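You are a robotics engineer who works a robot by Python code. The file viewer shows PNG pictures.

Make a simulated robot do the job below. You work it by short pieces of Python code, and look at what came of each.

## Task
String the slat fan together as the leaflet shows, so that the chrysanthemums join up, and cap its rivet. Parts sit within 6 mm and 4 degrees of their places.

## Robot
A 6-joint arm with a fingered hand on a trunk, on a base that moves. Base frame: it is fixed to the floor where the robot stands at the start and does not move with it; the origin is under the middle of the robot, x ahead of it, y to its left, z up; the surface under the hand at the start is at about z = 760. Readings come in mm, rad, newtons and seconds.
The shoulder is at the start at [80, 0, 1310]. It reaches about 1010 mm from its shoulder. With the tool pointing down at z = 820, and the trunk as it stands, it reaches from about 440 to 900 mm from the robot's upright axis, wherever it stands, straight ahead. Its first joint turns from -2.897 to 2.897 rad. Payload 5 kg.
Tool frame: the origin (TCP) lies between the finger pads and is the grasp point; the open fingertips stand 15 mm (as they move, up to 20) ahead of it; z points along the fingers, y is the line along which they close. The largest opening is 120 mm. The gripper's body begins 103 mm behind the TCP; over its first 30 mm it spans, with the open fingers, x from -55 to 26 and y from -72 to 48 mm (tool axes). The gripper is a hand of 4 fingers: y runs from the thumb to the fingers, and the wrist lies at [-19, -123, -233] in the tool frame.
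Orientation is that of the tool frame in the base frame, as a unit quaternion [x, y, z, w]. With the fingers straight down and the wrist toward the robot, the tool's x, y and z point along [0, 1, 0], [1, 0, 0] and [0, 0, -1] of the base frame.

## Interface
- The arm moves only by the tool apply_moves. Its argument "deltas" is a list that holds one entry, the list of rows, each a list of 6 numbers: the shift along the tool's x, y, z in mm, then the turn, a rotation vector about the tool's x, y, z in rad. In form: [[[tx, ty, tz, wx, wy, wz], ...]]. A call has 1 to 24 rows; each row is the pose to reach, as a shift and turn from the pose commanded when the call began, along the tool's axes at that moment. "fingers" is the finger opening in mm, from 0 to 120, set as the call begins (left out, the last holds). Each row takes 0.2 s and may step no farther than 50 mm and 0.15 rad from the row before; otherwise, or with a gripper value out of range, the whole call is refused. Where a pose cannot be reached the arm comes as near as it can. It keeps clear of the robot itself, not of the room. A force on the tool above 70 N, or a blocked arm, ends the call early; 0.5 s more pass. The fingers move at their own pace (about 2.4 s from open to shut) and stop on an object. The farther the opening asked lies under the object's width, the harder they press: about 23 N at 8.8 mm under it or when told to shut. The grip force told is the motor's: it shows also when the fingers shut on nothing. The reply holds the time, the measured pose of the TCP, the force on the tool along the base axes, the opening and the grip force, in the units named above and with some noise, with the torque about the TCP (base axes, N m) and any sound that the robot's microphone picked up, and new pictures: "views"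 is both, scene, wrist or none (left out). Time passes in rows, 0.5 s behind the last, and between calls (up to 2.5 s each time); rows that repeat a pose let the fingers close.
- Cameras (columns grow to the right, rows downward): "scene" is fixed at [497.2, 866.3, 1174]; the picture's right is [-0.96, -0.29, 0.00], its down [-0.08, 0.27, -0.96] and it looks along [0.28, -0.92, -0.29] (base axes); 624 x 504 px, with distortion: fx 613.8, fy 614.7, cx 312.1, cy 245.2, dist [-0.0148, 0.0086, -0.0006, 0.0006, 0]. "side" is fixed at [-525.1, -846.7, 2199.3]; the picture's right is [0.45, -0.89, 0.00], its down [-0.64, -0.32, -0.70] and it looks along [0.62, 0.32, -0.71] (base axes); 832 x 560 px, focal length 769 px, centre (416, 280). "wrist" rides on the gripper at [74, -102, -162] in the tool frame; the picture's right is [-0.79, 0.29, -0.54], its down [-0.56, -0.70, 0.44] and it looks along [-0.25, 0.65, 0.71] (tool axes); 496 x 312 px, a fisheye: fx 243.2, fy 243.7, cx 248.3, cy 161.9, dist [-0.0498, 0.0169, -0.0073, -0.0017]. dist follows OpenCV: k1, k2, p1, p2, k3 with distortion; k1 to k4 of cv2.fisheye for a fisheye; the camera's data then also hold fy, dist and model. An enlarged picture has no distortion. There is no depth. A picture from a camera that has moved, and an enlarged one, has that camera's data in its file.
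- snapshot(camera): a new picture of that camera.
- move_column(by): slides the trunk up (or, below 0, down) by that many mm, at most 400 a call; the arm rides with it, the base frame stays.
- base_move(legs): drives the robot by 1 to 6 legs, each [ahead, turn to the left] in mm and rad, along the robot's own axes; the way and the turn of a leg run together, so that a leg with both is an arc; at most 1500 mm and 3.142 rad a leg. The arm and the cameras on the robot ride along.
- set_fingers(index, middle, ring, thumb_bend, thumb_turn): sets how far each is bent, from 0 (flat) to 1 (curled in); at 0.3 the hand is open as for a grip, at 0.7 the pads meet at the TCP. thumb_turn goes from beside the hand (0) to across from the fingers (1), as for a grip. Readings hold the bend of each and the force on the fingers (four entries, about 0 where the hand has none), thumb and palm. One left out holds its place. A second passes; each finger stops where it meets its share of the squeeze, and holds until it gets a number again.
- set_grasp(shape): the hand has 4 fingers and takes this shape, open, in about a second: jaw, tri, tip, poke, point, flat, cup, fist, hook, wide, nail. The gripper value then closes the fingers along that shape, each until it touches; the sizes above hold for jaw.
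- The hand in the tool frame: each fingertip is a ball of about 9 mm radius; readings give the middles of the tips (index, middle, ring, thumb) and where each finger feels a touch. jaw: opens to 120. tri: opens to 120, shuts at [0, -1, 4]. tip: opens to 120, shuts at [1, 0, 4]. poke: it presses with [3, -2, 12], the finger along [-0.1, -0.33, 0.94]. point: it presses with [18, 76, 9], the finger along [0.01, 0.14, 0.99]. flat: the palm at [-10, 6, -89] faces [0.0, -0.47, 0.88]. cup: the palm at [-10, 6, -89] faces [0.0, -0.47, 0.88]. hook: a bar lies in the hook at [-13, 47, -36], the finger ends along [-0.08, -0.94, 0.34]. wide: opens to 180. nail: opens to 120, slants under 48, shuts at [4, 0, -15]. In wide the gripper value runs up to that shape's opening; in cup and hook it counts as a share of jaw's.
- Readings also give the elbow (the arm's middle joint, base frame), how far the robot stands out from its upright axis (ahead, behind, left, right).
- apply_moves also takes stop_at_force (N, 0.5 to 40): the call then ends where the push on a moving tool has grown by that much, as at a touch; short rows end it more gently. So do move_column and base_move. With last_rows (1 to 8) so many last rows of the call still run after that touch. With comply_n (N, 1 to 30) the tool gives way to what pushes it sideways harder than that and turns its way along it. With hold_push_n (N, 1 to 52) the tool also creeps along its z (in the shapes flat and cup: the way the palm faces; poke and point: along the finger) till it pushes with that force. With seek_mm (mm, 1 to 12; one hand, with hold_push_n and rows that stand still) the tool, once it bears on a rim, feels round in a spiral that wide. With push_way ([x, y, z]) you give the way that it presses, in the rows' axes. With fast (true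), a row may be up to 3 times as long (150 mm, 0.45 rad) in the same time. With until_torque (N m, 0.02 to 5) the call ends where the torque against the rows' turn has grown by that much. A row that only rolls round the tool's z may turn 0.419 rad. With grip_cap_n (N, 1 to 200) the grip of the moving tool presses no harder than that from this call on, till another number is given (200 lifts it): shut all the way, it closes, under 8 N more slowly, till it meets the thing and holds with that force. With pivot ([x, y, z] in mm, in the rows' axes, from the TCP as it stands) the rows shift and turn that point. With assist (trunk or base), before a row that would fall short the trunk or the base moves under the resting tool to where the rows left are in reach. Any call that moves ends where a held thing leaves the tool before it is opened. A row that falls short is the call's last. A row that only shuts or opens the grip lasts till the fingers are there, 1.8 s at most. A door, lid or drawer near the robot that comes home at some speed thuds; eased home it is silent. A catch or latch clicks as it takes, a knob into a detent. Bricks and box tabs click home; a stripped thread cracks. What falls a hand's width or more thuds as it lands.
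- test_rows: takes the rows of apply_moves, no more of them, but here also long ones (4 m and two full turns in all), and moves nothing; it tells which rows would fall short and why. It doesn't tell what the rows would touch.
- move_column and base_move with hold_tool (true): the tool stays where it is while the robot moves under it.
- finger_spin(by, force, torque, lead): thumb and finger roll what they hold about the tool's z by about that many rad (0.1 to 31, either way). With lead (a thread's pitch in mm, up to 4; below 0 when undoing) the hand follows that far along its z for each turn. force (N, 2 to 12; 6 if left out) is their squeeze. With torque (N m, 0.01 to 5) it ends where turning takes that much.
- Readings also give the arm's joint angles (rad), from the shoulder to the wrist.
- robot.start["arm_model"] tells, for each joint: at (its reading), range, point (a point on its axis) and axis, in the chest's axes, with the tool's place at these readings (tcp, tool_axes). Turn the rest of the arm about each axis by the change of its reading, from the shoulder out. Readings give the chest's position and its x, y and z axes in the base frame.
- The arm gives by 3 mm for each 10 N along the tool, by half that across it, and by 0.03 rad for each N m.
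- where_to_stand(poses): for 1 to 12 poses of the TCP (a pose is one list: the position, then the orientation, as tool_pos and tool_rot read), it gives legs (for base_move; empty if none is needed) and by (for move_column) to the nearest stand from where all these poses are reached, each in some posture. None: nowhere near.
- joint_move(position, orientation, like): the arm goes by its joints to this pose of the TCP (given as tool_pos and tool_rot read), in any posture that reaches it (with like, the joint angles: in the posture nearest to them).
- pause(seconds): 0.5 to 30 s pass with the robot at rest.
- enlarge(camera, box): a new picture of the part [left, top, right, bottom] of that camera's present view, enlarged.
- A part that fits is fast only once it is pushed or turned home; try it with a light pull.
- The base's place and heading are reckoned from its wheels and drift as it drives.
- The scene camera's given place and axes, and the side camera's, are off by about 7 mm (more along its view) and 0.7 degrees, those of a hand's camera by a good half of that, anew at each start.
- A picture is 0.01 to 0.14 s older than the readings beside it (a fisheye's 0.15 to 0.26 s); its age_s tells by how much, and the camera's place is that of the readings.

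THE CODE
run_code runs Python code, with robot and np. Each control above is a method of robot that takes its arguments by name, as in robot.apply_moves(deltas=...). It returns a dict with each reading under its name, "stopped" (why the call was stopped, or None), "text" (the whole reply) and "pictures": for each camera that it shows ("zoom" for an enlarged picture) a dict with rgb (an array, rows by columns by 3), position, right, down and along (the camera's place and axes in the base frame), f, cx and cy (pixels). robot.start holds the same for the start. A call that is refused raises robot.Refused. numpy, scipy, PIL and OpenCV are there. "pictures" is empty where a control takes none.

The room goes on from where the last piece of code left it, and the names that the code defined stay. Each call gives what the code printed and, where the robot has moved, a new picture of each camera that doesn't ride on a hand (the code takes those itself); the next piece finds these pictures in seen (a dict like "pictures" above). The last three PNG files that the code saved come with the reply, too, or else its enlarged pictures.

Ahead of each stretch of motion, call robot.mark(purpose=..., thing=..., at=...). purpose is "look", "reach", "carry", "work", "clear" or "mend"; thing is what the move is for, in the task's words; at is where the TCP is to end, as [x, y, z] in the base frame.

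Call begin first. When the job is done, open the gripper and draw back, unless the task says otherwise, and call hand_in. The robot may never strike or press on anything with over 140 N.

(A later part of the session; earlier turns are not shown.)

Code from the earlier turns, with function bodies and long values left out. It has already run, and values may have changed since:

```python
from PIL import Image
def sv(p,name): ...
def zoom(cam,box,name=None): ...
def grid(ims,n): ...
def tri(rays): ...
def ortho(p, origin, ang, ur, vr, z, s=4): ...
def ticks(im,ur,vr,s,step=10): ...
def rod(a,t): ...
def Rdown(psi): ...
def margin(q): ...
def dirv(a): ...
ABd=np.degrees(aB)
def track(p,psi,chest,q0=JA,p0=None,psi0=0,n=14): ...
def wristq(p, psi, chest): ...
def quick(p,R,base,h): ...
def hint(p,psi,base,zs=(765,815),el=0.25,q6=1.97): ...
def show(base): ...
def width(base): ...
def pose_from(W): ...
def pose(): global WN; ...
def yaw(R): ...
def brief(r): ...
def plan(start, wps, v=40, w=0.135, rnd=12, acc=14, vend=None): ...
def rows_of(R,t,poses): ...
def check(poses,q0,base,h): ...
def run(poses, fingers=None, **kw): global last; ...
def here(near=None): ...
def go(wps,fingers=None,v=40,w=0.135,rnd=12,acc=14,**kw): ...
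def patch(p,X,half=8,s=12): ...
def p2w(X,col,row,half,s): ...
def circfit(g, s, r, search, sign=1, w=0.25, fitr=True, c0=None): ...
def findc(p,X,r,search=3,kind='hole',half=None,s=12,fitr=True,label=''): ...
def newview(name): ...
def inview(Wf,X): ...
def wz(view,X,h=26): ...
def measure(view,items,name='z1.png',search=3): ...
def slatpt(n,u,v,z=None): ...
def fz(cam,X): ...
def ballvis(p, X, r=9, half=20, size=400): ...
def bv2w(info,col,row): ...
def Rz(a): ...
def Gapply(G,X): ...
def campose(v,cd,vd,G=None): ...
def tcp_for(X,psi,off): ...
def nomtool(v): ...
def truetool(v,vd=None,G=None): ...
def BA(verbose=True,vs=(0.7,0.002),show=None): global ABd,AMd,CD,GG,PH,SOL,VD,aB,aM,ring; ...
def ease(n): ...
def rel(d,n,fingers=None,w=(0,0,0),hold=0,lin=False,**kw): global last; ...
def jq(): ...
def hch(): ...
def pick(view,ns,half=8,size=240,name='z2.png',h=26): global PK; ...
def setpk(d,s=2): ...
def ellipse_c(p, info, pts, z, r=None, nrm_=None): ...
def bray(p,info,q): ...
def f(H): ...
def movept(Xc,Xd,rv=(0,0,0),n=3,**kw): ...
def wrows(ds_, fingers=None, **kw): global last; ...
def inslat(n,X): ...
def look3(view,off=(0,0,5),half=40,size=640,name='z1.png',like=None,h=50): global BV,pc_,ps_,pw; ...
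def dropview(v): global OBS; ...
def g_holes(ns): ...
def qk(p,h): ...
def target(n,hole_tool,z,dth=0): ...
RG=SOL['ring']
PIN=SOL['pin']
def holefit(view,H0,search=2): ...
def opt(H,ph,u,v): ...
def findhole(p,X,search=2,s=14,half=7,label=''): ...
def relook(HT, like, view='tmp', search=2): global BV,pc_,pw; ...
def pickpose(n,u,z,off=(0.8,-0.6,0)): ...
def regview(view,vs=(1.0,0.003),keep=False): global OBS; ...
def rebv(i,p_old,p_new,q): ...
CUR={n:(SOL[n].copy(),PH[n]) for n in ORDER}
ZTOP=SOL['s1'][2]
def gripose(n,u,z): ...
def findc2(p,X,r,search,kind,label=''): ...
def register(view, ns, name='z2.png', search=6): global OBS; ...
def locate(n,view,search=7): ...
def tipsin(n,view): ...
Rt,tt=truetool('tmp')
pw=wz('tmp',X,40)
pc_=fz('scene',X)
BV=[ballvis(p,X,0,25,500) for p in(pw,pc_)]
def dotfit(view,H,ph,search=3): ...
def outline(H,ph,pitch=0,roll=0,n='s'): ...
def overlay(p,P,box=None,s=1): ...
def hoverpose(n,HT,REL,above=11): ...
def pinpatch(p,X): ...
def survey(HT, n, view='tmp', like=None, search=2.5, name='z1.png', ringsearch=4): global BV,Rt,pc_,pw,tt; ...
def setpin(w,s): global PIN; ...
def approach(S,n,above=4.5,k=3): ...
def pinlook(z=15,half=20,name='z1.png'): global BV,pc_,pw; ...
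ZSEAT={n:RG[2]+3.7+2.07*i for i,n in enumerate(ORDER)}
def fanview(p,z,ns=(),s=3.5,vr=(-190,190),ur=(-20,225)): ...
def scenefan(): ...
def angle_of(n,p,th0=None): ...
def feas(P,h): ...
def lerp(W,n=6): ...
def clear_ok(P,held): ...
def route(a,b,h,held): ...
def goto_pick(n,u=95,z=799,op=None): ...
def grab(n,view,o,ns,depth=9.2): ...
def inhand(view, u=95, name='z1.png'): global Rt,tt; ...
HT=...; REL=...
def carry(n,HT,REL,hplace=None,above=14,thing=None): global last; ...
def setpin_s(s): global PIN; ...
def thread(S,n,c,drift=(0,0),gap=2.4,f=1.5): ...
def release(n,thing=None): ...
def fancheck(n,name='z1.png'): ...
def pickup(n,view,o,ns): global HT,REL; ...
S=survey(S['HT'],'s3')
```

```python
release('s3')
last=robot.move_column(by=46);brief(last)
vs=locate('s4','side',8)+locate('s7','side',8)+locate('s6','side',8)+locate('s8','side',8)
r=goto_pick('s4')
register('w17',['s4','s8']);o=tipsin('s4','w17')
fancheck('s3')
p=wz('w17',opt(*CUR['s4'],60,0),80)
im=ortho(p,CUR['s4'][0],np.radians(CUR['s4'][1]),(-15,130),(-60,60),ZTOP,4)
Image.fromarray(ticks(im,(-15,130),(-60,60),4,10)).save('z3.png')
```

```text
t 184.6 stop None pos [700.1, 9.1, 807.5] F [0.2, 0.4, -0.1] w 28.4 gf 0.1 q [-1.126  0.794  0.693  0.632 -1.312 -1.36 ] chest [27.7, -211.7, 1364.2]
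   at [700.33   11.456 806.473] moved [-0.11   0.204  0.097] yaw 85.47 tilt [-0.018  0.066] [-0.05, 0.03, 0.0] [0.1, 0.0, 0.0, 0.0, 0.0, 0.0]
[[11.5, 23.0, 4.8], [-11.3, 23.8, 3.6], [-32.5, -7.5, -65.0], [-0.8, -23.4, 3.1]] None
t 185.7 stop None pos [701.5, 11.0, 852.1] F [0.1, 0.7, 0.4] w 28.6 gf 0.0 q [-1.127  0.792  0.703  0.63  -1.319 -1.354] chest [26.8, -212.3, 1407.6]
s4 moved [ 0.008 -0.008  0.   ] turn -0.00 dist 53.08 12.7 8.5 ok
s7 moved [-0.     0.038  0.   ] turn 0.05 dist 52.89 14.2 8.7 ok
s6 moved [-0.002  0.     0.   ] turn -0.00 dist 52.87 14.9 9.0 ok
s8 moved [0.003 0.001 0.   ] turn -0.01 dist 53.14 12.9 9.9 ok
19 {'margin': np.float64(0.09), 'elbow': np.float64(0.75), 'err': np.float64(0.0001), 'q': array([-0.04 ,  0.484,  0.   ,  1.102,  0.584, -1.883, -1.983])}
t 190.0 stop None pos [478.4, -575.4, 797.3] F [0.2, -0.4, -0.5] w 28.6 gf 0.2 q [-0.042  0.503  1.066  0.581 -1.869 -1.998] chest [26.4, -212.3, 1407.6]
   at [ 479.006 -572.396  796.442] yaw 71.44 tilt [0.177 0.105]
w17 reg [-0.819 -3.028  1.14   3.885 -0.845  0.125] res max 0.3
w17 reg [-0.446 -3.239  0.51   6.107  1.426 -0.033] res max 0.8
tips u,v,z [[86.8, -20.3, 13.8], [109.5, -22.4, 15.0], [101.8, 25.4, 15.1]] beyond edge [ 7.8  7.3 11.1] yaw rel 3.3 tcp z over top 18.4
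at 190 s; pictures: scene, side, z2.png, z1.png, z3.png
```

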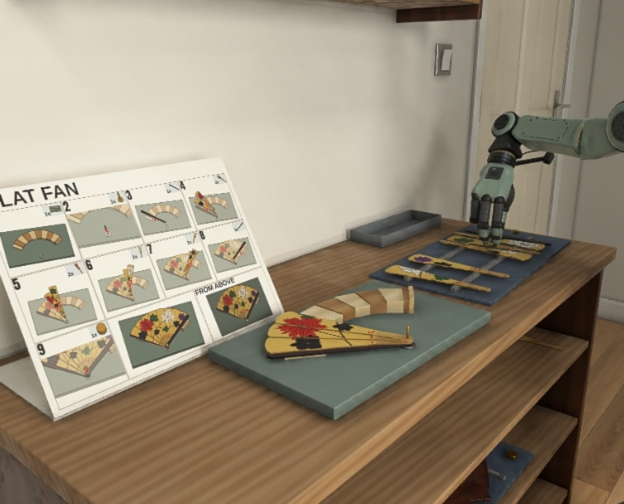

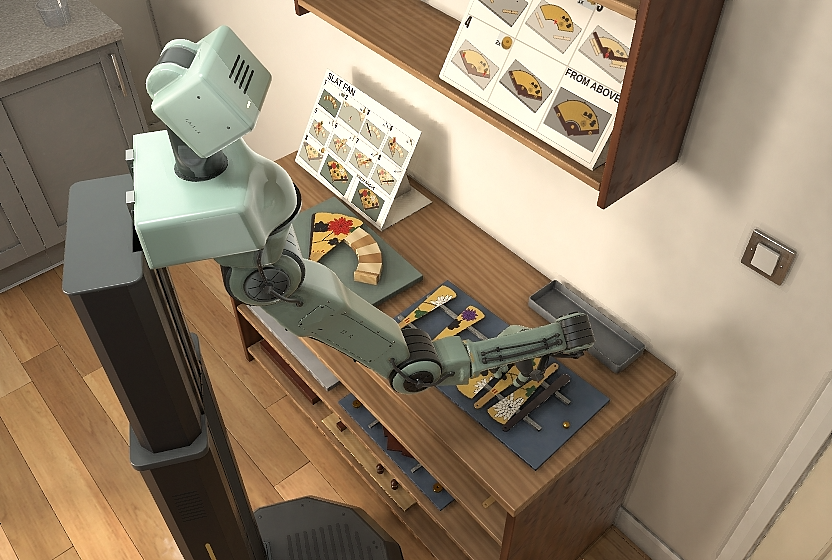

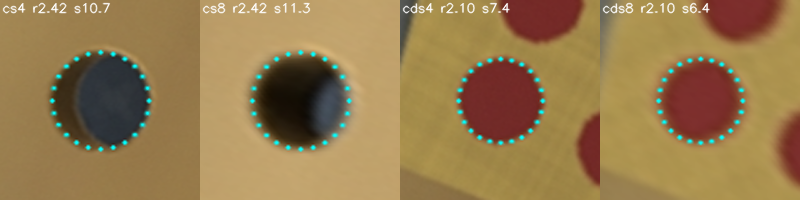

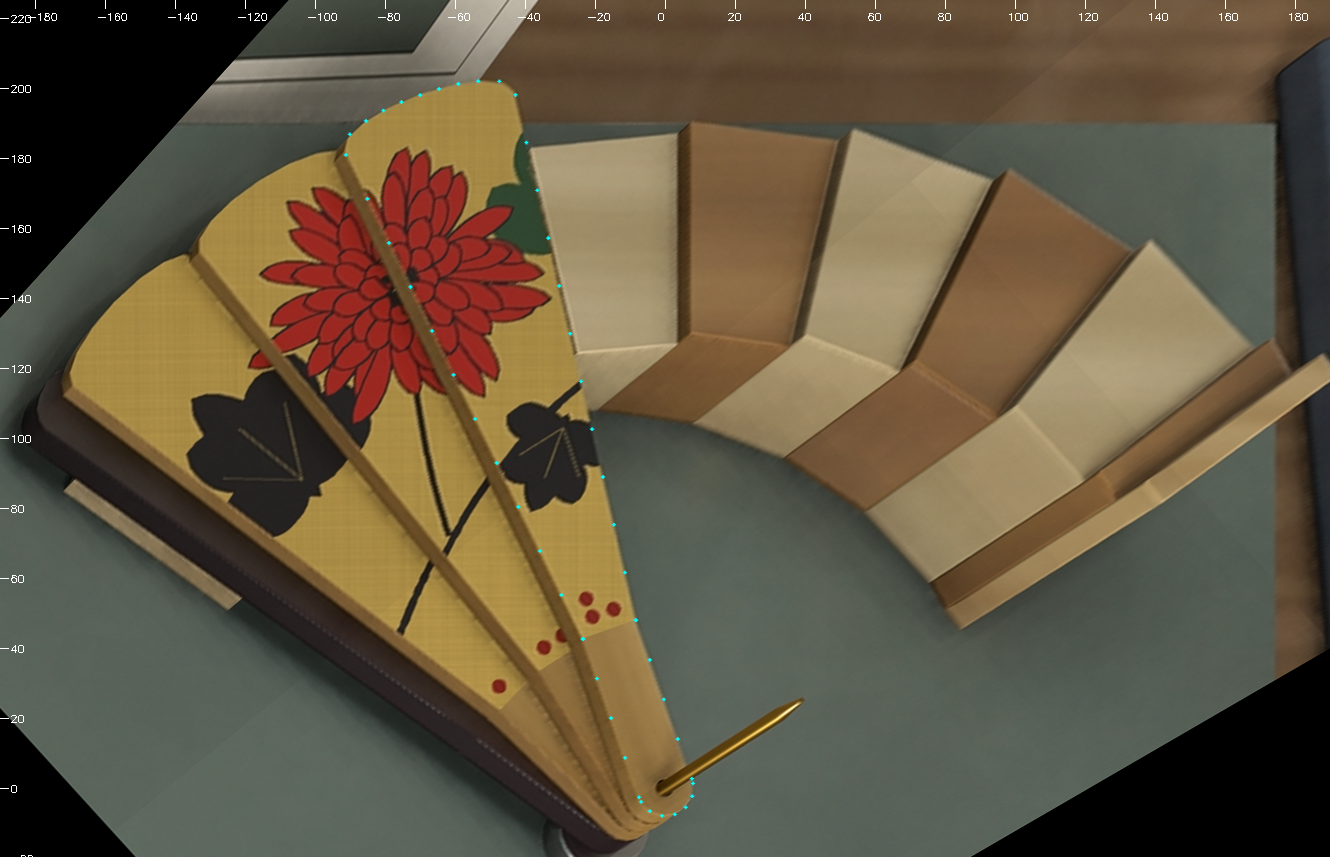

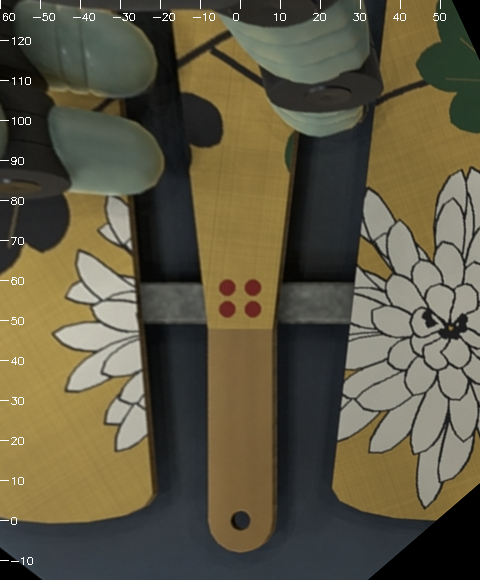

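```python
def grab(n,view,o,ns,depth=9.4,lat=None):
    H,ph=CUR[n];Rt,tt=truetool(view)
    hw=8+(o[:,0]-48)*0.1158;b=np.abs(o[:,1])-hw
    d=(((b[0]+b[1])/2-b[2])/2 if lat is None else lat)*dirv(ph-90);dz=tt[2]-H[2]-depth
    d=d+np.clip(95-o[2,0],-4,4)*dirv(ph)*(abs(95-o[2,0])>2.5)
    wrows([d*.8+[0,0,-dz*.3],d+[0,0,-dz*.65],d+[0,0,-dz*.9],d+[0,0,-dz]],stop_at_force=4);print(last.get('touch'))
    register(view,ns);o=tipsin(n,view);Rt,tt=truetool(view);e=tt[2]-H[2]-depth
    if abs(e)>2.5: print('height off',e);return False
    wrows([(0,0,-e if abs(e)>0.7 else 0)]*5,fingers=0,grip_cap_n=9)
    T=last.get('touch');print(last['fingertips'],T)
    return T is not None and all(T[i] is not None and 9.5<T[i][2]<15.5 for i in(0,1,3))
def pickup(n,view,o,ns,**kw):
    global HT,REL
    ok=grab(n,view,o,ns,**kw);print('grip ok',ok)
    if ok:
        b=hoverpose(n,[94,3,12],3,14)
        robot.mark(purpose='carry',thing='slat '+n[1],at=[float(b[0]),float(b[1]),float(ZSEAT[n]+14)])
        wrows([(0,0,3),(0,0,9),(0,0,16),(0,0,22),(0,0,24)]);print(last.get('touch'))
        HT,REL=inhand(view);R,t=pose();sv(fz('scene',t+[0,0,-10]),'z3.png')
    return ok
ok=pickup('s4','w17',o,['s4','s8'],depth=9.9,lat=0.0)
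```

```text
t 191.1 stop None pos [474.4, -572.0, 790.0] F [0.6, 0.6, -0.1] w 28.6 gf 0.1 q [-0.038  0.49   1.065  0.578 -1.861 -2.011] chest [27.4, -211.2, 1407.3]
   at [ 474.611 -571.613  789.292] moved [-4.395  0.782 -7.151] yaw 71.45 tilt [0.185 0.055] None [0.0, 0.0, 0.0, 0.1, 0.0, 0.0]
None
w17 reg [-0.1   -0.963 -0.061 -0.299 -0.282 -0.619] res max 0.1
w17 reg [ 0.174 -1.079 -0.038 -0.054  0.946 -0.103] res max 0.8
tips u,v,z [[82.7, -20.7, 5.5], [105.4, -22.8, 6.7], [97.6, 24.9, 7.2]] beyond edge [ 8.6  8.1 11.2] yaw rel 3.3 tcp z over top 10.3
t 193.3 stop None pos [474.9, -573.3, 790.7] F [-0.3, -0.7, 4.0] w 10.7 gf 9.1 q [-0.038  0.49   1.066  0.578 -1.861 -2.009] chest [27.2, -211.1, 1407.3]
   at [ 475.168 -571.086  790.267] moved [0.556 0.527 0.976] yaw 71.35 tilt [0.195 0.022] [0.1, -0.36, 1.75] [3.1, 5.2, 0.1, 0.0, 7.8, 0.1]
[[11.6, 12.4, 3.5], [-10.1, 17.0, 5.2], [-33.3, -7.7, -70.9], [0.6, -12.8, 2.5]] [[14.6, 11.2, 12.6], [-15.1, 14.2, 13.9], None, [-6.2, -14.6, 14.4]]
grip ok True
t 194.6 stop None pos [474.6, -572.5, 814.0] F [-0.1, -0.6, 1.1] w 10.4 gf 8.9 q [-0.038  0.483  1.145  0.59  -1.922 -1.969] chest [27.4, -211.1, 1407.3]
   at [ 472.773 -572.653  812.467] moved [-2.394 -1.567 22.2  ] yaw 71.50 tilt [ 0.227 -0.023] None [2.0, 4.8, 0.0, 0.0, 7.2, 0.0]
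[[17.3, 11.3, 13.5], [-14.9, 14.8, 15.3], None, [-6.5, -14.2, 12.8]]
in hand [95.115  1.104 11.596] rel 0.79 dist 53.49 11.2 7.0
at 195 s; pictures: scene, side, z2.png, z1.png, z3.png
```

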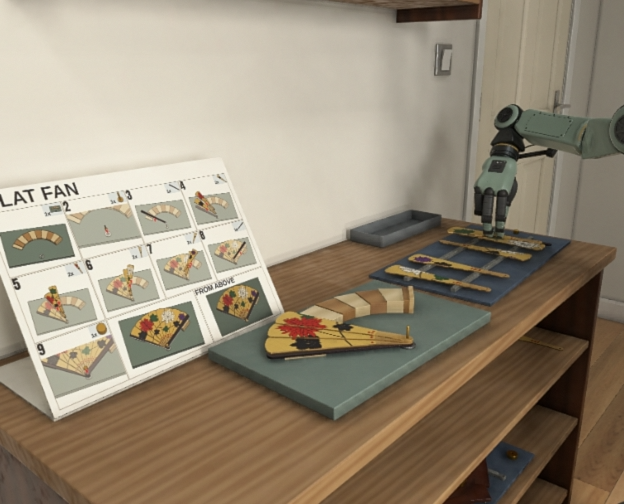

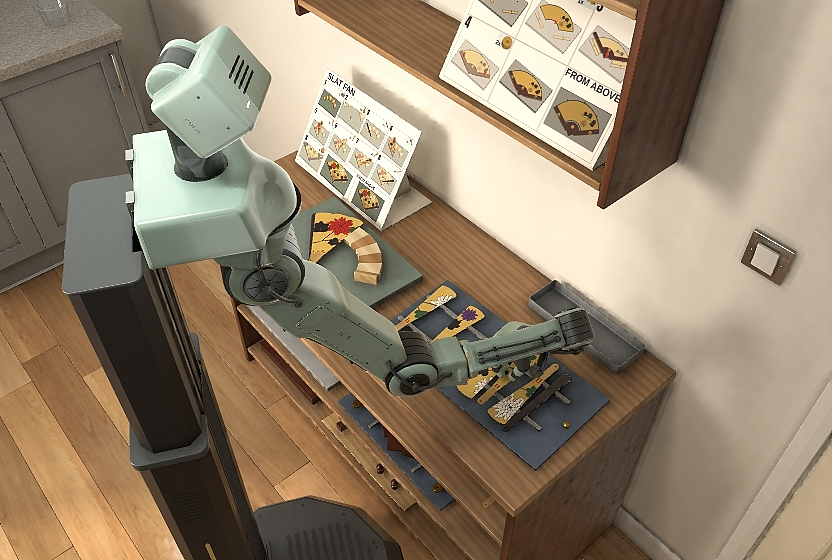

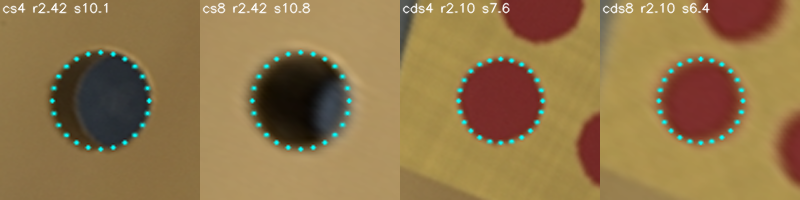

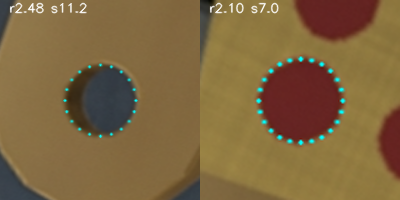

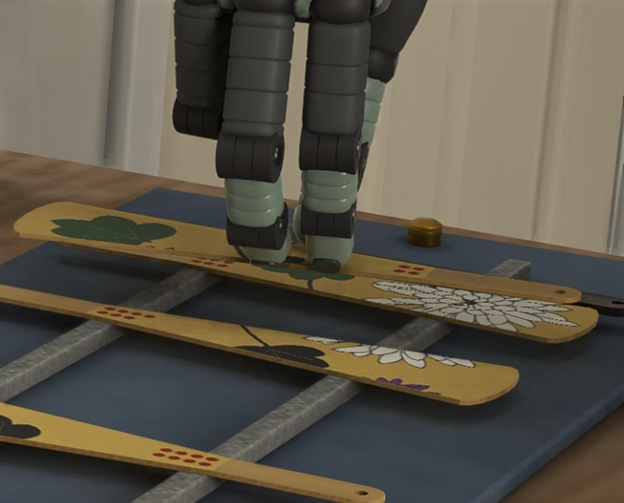

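```python
carry('s4',HT,REL,None,above=15)
S=survey(HT,'s4',search=3.5,ringsearch=5)
```

```text
hover [698.942 -11.265 840.594  71.087] [0.74 1.26] [0.59 1.16]
via []
20 {'margin': np.float64(0.08), 'elbow': np.float64(0.95), 'err': np.float64(0.0), 'q': array([-1.108,  0.644,  0.   ,  0.948,  0.565, -1.265, -1.097])}
t 199.1 stop None pos [700.7, -11.1, 842.3] F [0.1, 0.9, 0.6] w 9.4 gf 3.3 q [-1.11   0.648  0.942  0.565 -1.264 -1.098] chest [27.5, -211.0, 1407.3]
   at [700.405  -9.631 841.608] yaw 70.97 tilt [0.071 0.072]
[None, [-8.4, 16.3, 15.6], None, [-5.8, -13.4, 14.5]] [0.0, 2.7, 0.0, 0.0, 2.8, 0.0]
ring shift [-0.267 -0.735] 6.9 | hole-pin [ 4.487  4.304 14.151] miss 1.01 | in tool [93.125  5.179 13.396] | theta 6.01 dist 51.52
at 199 s; pictures: scene, side, z1.png
```

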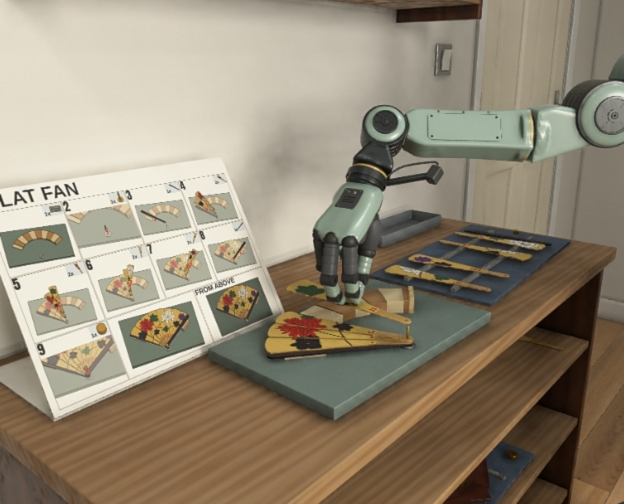

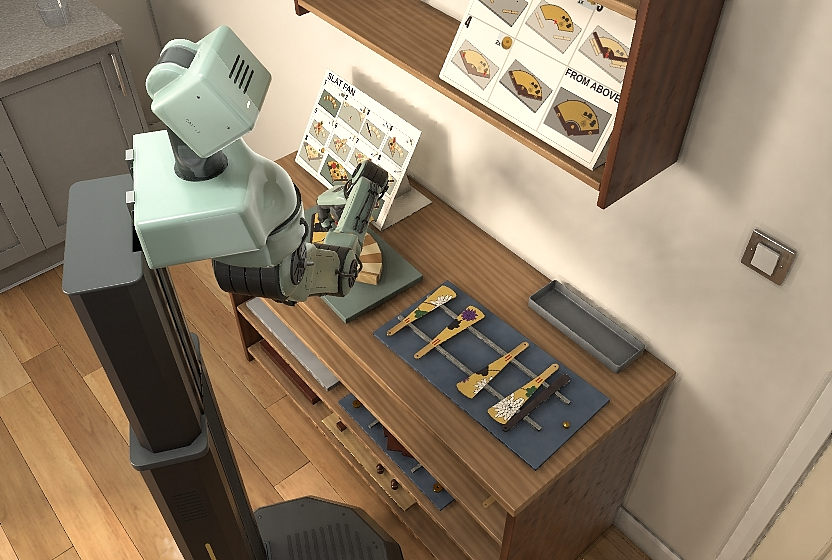

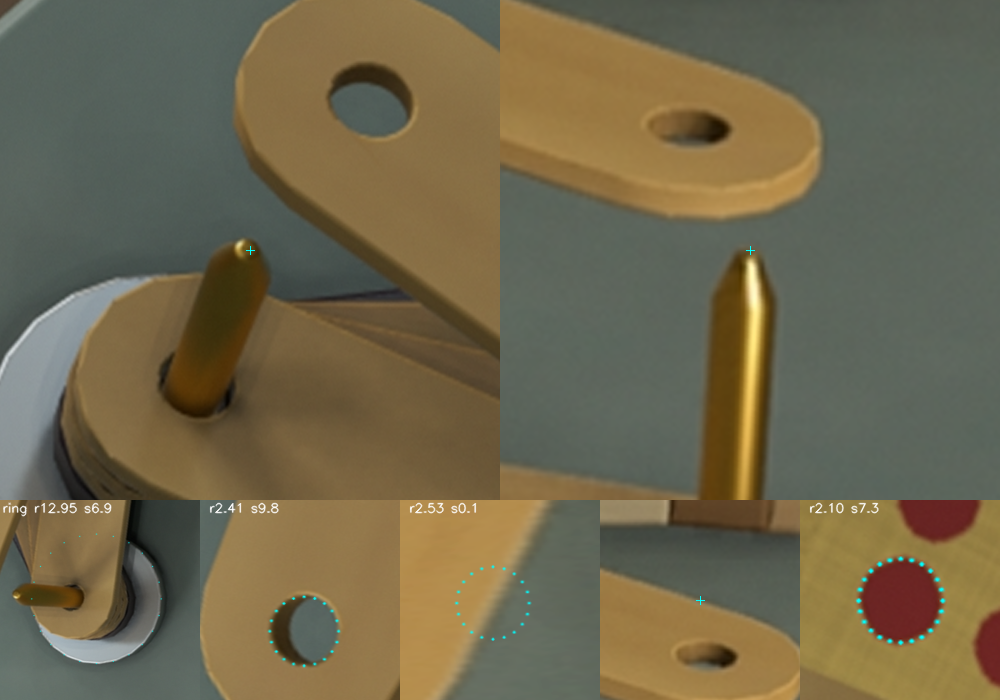

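```python
H=tri([bray(pw,BV[0][1],(372,101)),bray(pc_,BV[1][1],(189,128))])
print(H)
P=tri([bray(pw,BV[0][1],(245,248)),bray(pc_,BV[1][1],(248,251))])
print(P, PIN)
print({k:v for k,v in S.items()})
```

```text
(array([613.03 ,  26.993, 824.238]), [np.float64(0.2038402943030657), np.float64(0.20384029430310666)])
(array([609.215,  20.686, 813.943]), [np.float64(0.21431050842928756), np.float64(0.21431050842927402)]) [609.321  20.609 813.999]
{'H': array([613.808,  24.912, 828.149]), 'HT': array([93.125,  5.179, 13.396]), 'th': np.float64(6.011241887725362), 'dist': np.float64(51.51910744783356)}
at 199 s; pictures: none, as the robot has not moved
```

```python
PIN=P[0]
HT=Rt.T@(H[0]-tt);print(HT)
S=survey(HT,'s4',search=1.5)
print(pose())
```

```text
[94.542  6.885 17.309]
ring shift [-0.265 -0.733] 6.7 | hole-pin [ 3.672  6.339 10.353] miss 0.20 | in tool [94.689  6.868 17.251] | theta 6.59 dist 53.74
(array([[-0.945,  0.326,  0.001],
       [ 0.326,  0.945,  0.001],
       [-0.001,  0.002, -1.   ]]), array([700.405,  -9.631, 841.608]))
at 199 s; pictures: z1.png
```

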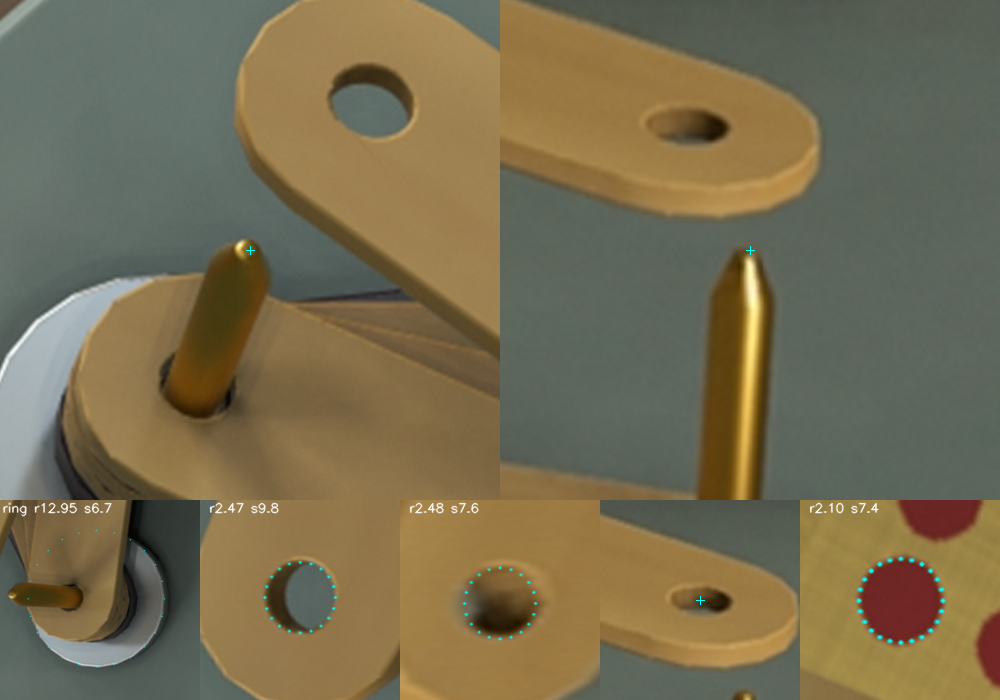

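```python
R,t=pose()
p=fz('scene',t+[0,0,-12])
sv(p,'z2.png')
r=robot.snapshot(camera='scene');print(r['text'][:1500])
Image.fromarray(r['pictures']['scene']['rgb']).save('z1.png')
```

```text
taken
at 199 s; pictures: z2.png, z1.png
```

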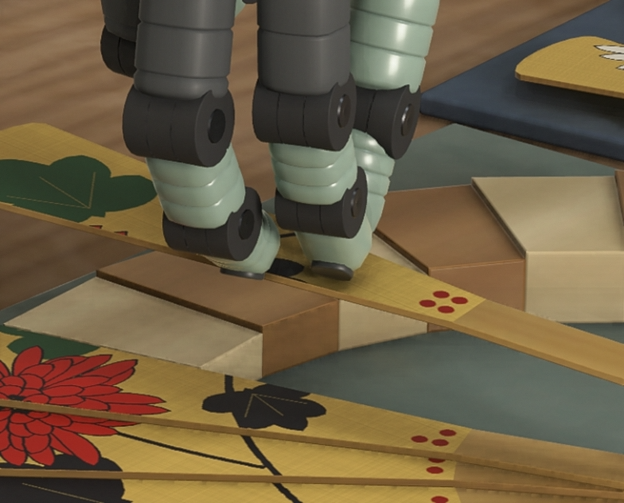

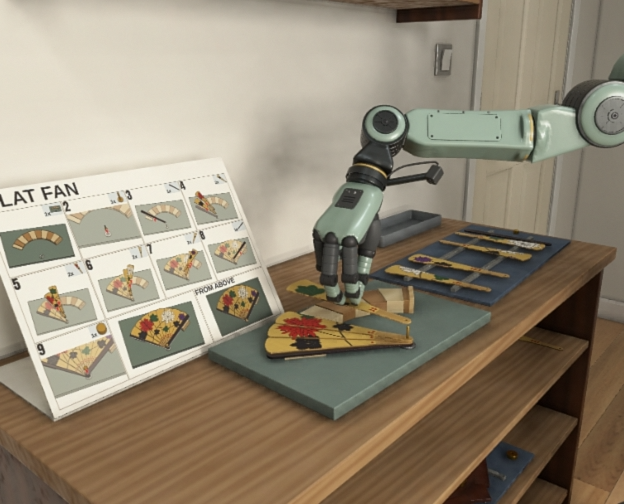

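```python
setpin((245,248),(248,251))
approach(S,'s4',above=5)
print(last.get('touch'),last['finger forces'])
S=survey(S['HT'],'s4',search=2.5)
```

```text
pin moved [-0.106  0.077 -0.055] rel ring [-0.294  0.236 30.084] miss 0.21
t 200.4 stop None pos [697.3, -14.9, 837.0] F [0.3, 0.3, -0.5] w 9.8 gf 4.4 q [-1.101  0.639  0.948  0.571 -1.267 -1.115] chest [27.7, -211.1, 1407.3]
   at [697.465 -15.507 837.311] yaw 71.46 tilt [0.064 0.161]
[None, [-9.5, 15.5, 15.2], None, [-6.1, -13.4, 14.3]] [0.0, 2.3, 0.0, 0.0, 2.4, 0.0]
ring shift [-0.201 -0.8  ] 6.6 | hole-pin [ 0.12  -1.55   5.614] miss 0.02 | in tool [94.764  5.623 17.809] | theta 7.60 dist 53.76
at 200 s; pictures: scene, side, z1.png
```

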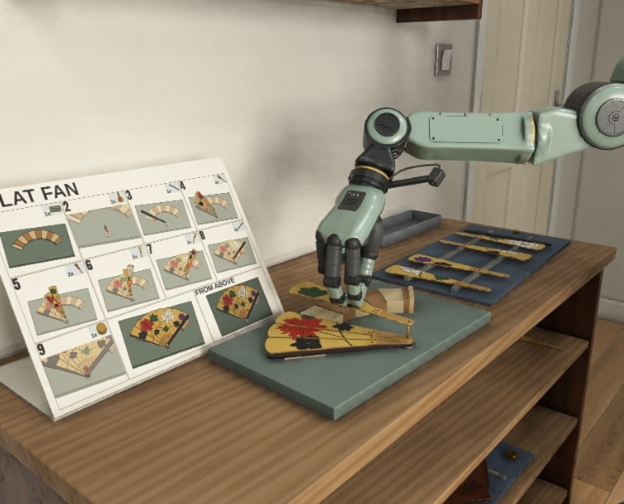

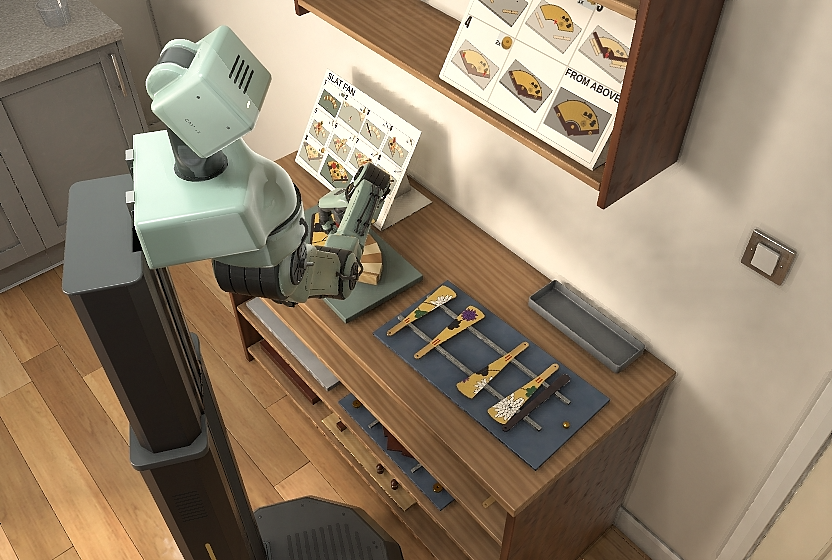

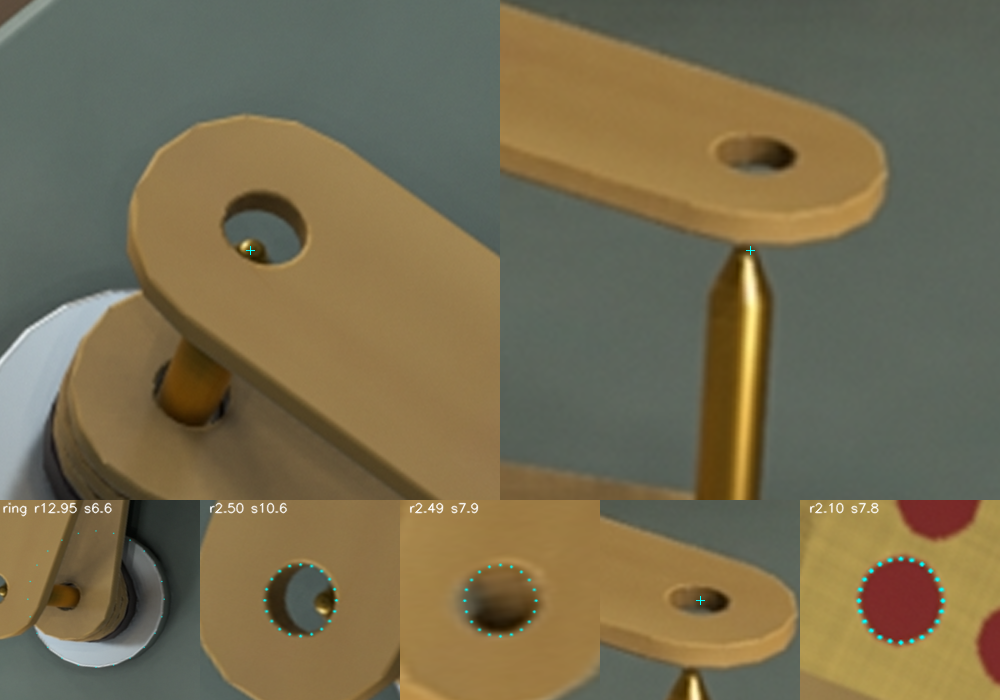

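```python
thread(S,'s4',(-0.1,1.4),(0,0),gap=1.6)
```

```text
t 202.3 stop None pos [697.3, -13.8, 814.1] F [0.0, 0.9, -0.4] w 9.8 gf 3.7 q [-1.105  0.656  0.85   0.588 -1.204 -1.166] chest [27.7, -210.9, 1407.3]
   at [697.449 -13.237 815.33 ] moved [ -0.017   2.27  -21.981] yaw 72.01 tilt [-0.008  0.119] None [0.1, 2.4, 0.0, 0.0, 2.3, 0.0]
[None, [-9.2, 15.8, 15.1], None, [-5.7, -12.9, 14.8]]
expected hole-pin [  0.451  -0.623 -16.285] ring score 6.4
at 202 s; pictures: scene, side, z2.png
```

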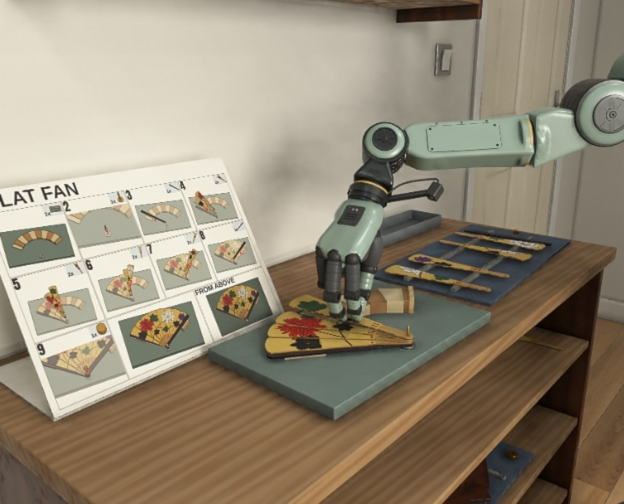

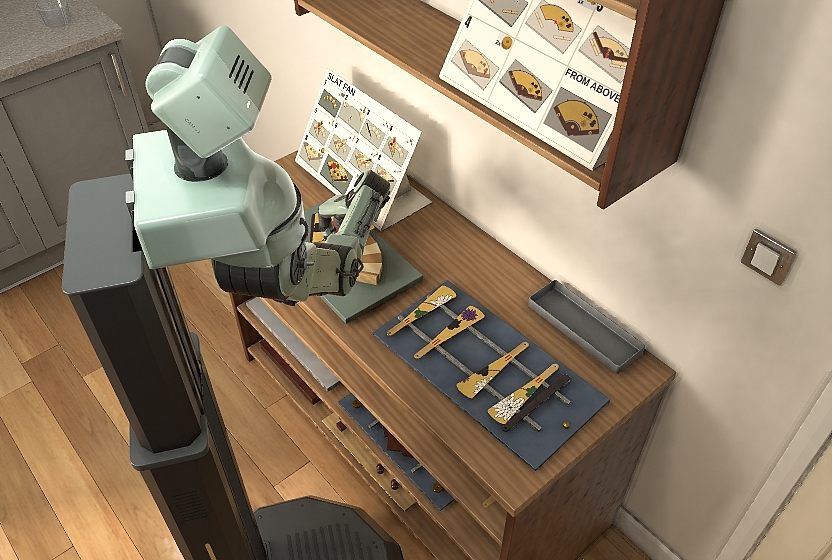

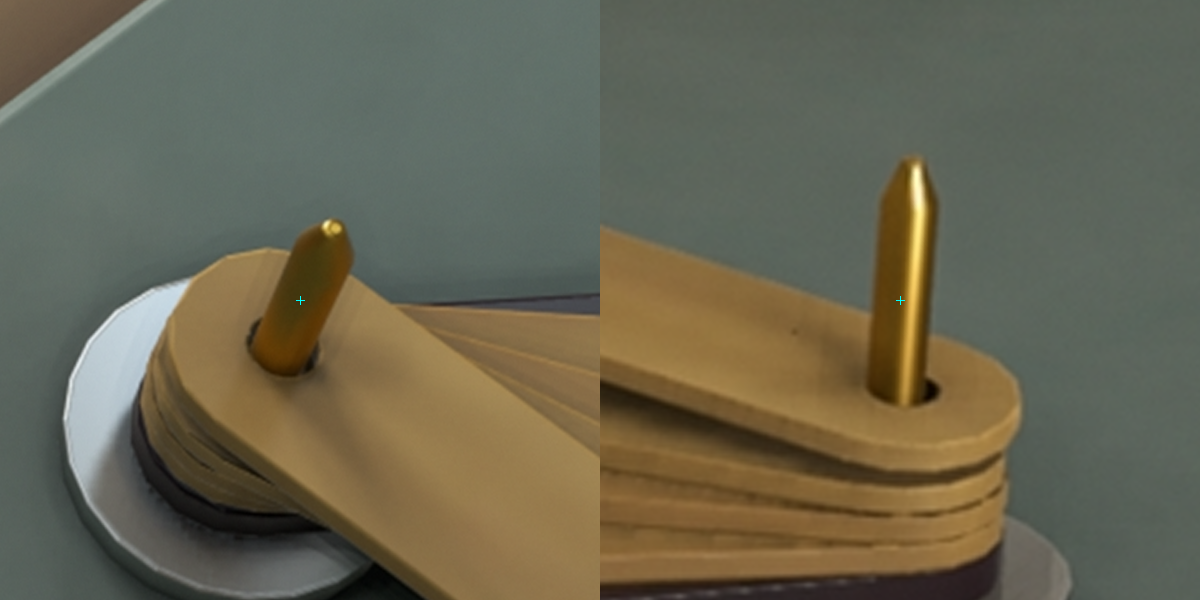

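```python
def heading(n,dz=1.5,view='tmp'):
    dropview(view);newview(view);VD[view]=np.zeros(6)
    p=wz(view,RG,30);Y,v0,s0=findc(p,RG,12.95,4,'disc',fitr=False,label='ring');VD[view][:3]+=RG-Y
    Rt,tt=truetool(view);Hh=np.r_[PIN[:2],ZSEAT[n]+dz]
    ph=yaw(Rt)-90-REL;pwd,Y1,v1,s1=dotfit(view,Hh,ph);d=Y1-Hh
    th=((np.degrees(np.arctan2(d[1],d[0]))-3.43-ABd+180)%360)-180
    print('theta %.2f dist %.2f'%(th,np.linalg.norm(d)),s0,s1);Image.fromarray(grid([v0,v1],2)).save('z1.png');return th
heading('s4',3.5)
```

```text
theta 6.74 dist 54.08 6.376269249572345 7.651333494336266
at 202 s; pictures: z1.png
```

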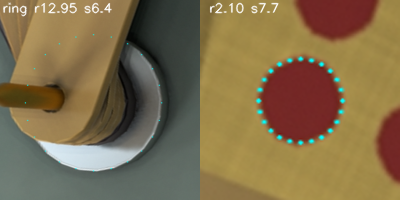

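```python
release('s4')
print(CUR)
pinlook(z=ZSEAT['s4']-RG[2]+8,name='z2.png')
R,t=pose();sv(fz('scene',t+[0,0,-12]),'z3.png')
```

```text
t 203.9 stop None pos [697.3, -14.0, 814.2] F [-0.3, -1.0, 0.4] w 28.7 gf 0.0 q [-1.103  0.654  0.85   0.588 -1.204 -1.166] chest [27.6, -211.0, 1407.3]
   at [697.583 -13.243 815.448] moved [ 0.134 -0.006  0.119] yaw 72.00 tilt [0.002 0.12 ] [0.2, 0.15, 0.01] [0.1, 0.1, 0.0, 0.0, 0.1, 0.0]
[[10.9, 23.2, 4.3], [-10.7, 23.1, 4.3], [-32.6, -9.8, -64.8], [0.8, -23.9, 3.8]] None
{'g1': (array([ 352.605, -620.179,  780.366]), np.float64(-21.869295494933162)), 's1': (array([ 420.989, -454.961,  778.889]), np.float64(-18.47856725685086)), 's2': (array([ 671.968, -388.661,  778.904]), np.float64(-201.89831221658696)), 's3': (array([ 635.796, -478.747,  778.898]), np.float64(-201.85961008970455)), 's4': (array([ 386.662, -535.589,  778.862]), np.float64(-21.893200156326746)), 's5': (array([ 495.233, -265.249,  778.875]), np.float64(-21.84385756578081)), 's6': (array([ 563.384, -658.959,  778.904]), np.float64(-201.83828431553414)), 's7': (array([ 596.363, -575.059,  778.877]), np.float64(-203.57272000654189)), 's8': (array([ 458.986, -355.302,  778.877]), np.float64(-21.907213017733124)), 'g2': (array([ 339.961, -651.71 ,  780.367]), np.float64(-21.869295494933162))}
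expected hole-pin [ -0.332  -1.025 -16.18 ] ring score 6.5
at 204 s; pictures: scene, side, z2.png, z3.png
```

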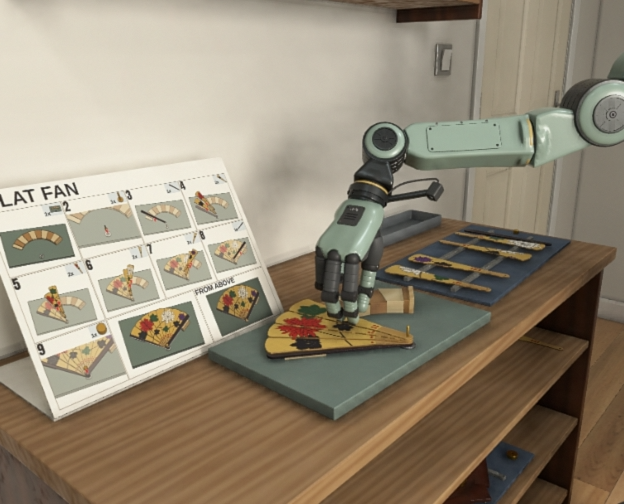

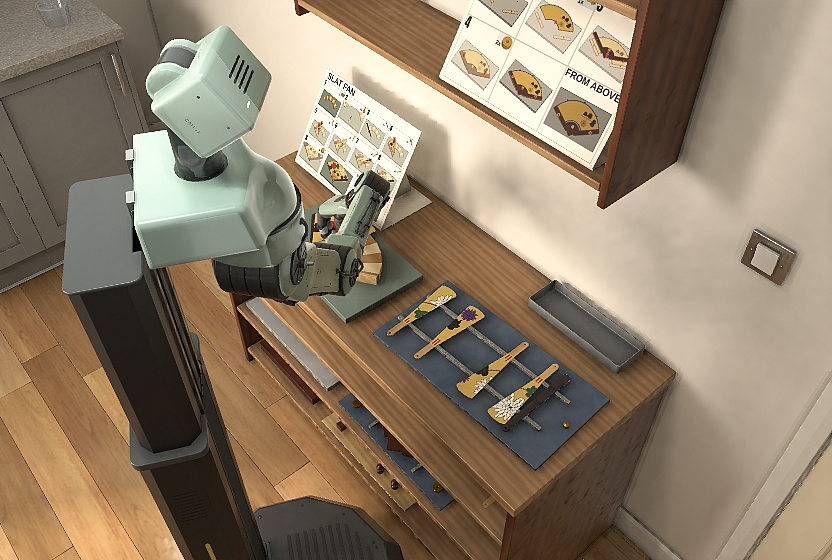

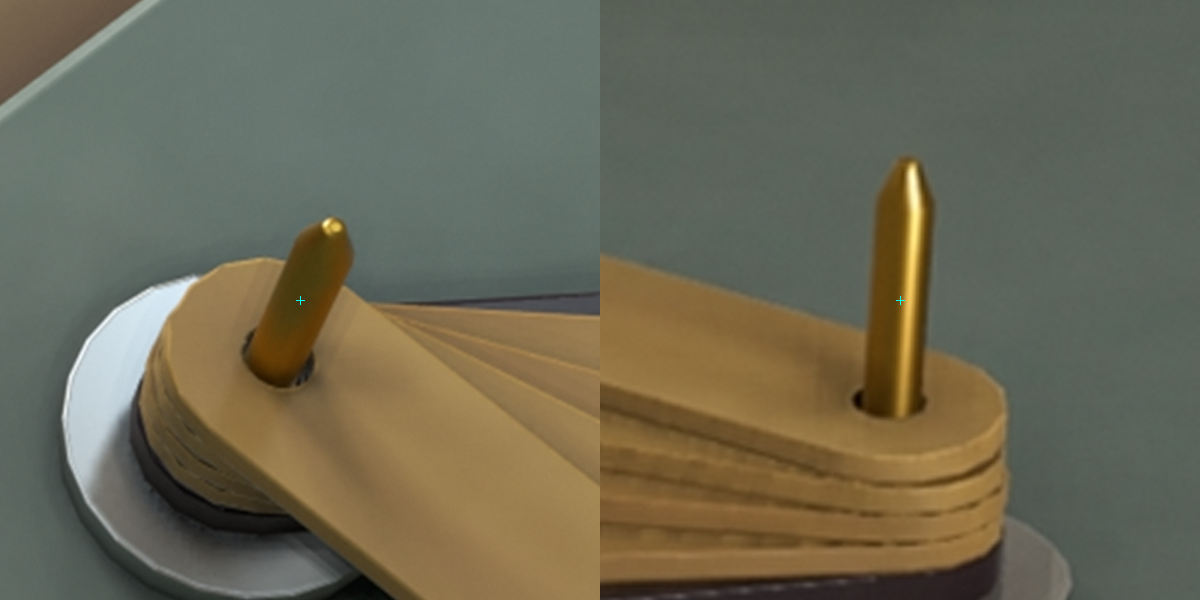

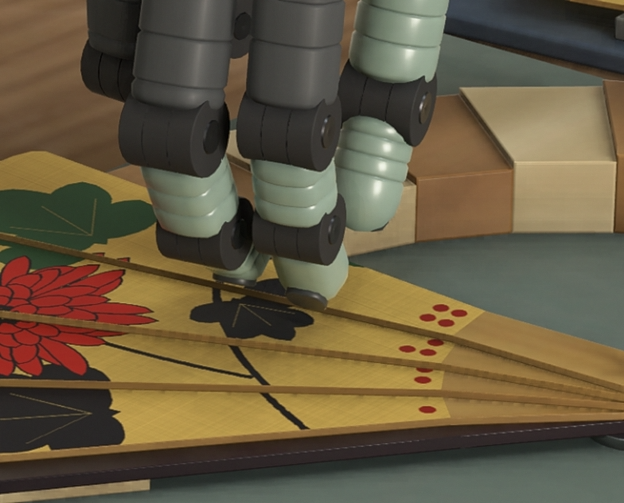

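```python
vs=[]
for n in('s5','s8','s7','s6'): vs+=locate(n,'side',8)
Image.fromarray(grid(vs,4)).save('z3.png')
goto_pick('s5')
fancheck('s4')
register('w18',['s5','s8']);o=tipsin('s5','w18')
```

```text
s5 moved [-0.003  0.002  0.   ] turn 0.00 dist 53.12 13.0 9.4 ok
s8 moved [-0.003 -0.     0.   ] turn 0.00 dist 53.14 12.9 9.9 ok
s7 moved [ 0.009 -0.013  0.   ] turn -0.01 dist 52.90 14.7 9.5 ok
s6 moved [-0.576 -1.168  0.   ] turn -0.23 dist 52.90 15.6 9.9 ok
12 {'margin': np.float64(0.35), 'elbow': np.float64(0.89), 'err': np.float64(0.0), 'q': array([-0.581,  0.322,  0.   ,  1.358,  0.647, -1.641, -1.482])}
t 206.7 stop None pos [583.7, -301.5, 796.4] F [0.1, -0.3, 0.0] w 28.8 gf 0.1 q [-0.581  0.318  1.358  0.646 -1.639 -1.482] chest [27.8, -211.1, 1407.3]
   at [ 581.54  -299.615  796.974] yaw 70.93 tilt [-0.146 -0.039]
w18 reg [ 1.065 -0.847  4.308  0.481 -1.852 -0.785] res max 0.3
w18 reg [ 0.851 -1.104  4.013  2.141 -2.517 -1.277] res max 0.8
tips u,v,z [[82.5, -22.6, 18.3], [104.1, -23.5, 18.3], [94.8, 24.0, 18.7]] beyond edge [10.6  9.  10.6] yaw rel 2.7 tcp z over top 22.5
at 207 s; pictures: scene, side, z3.png, z1.png, z2.png
```

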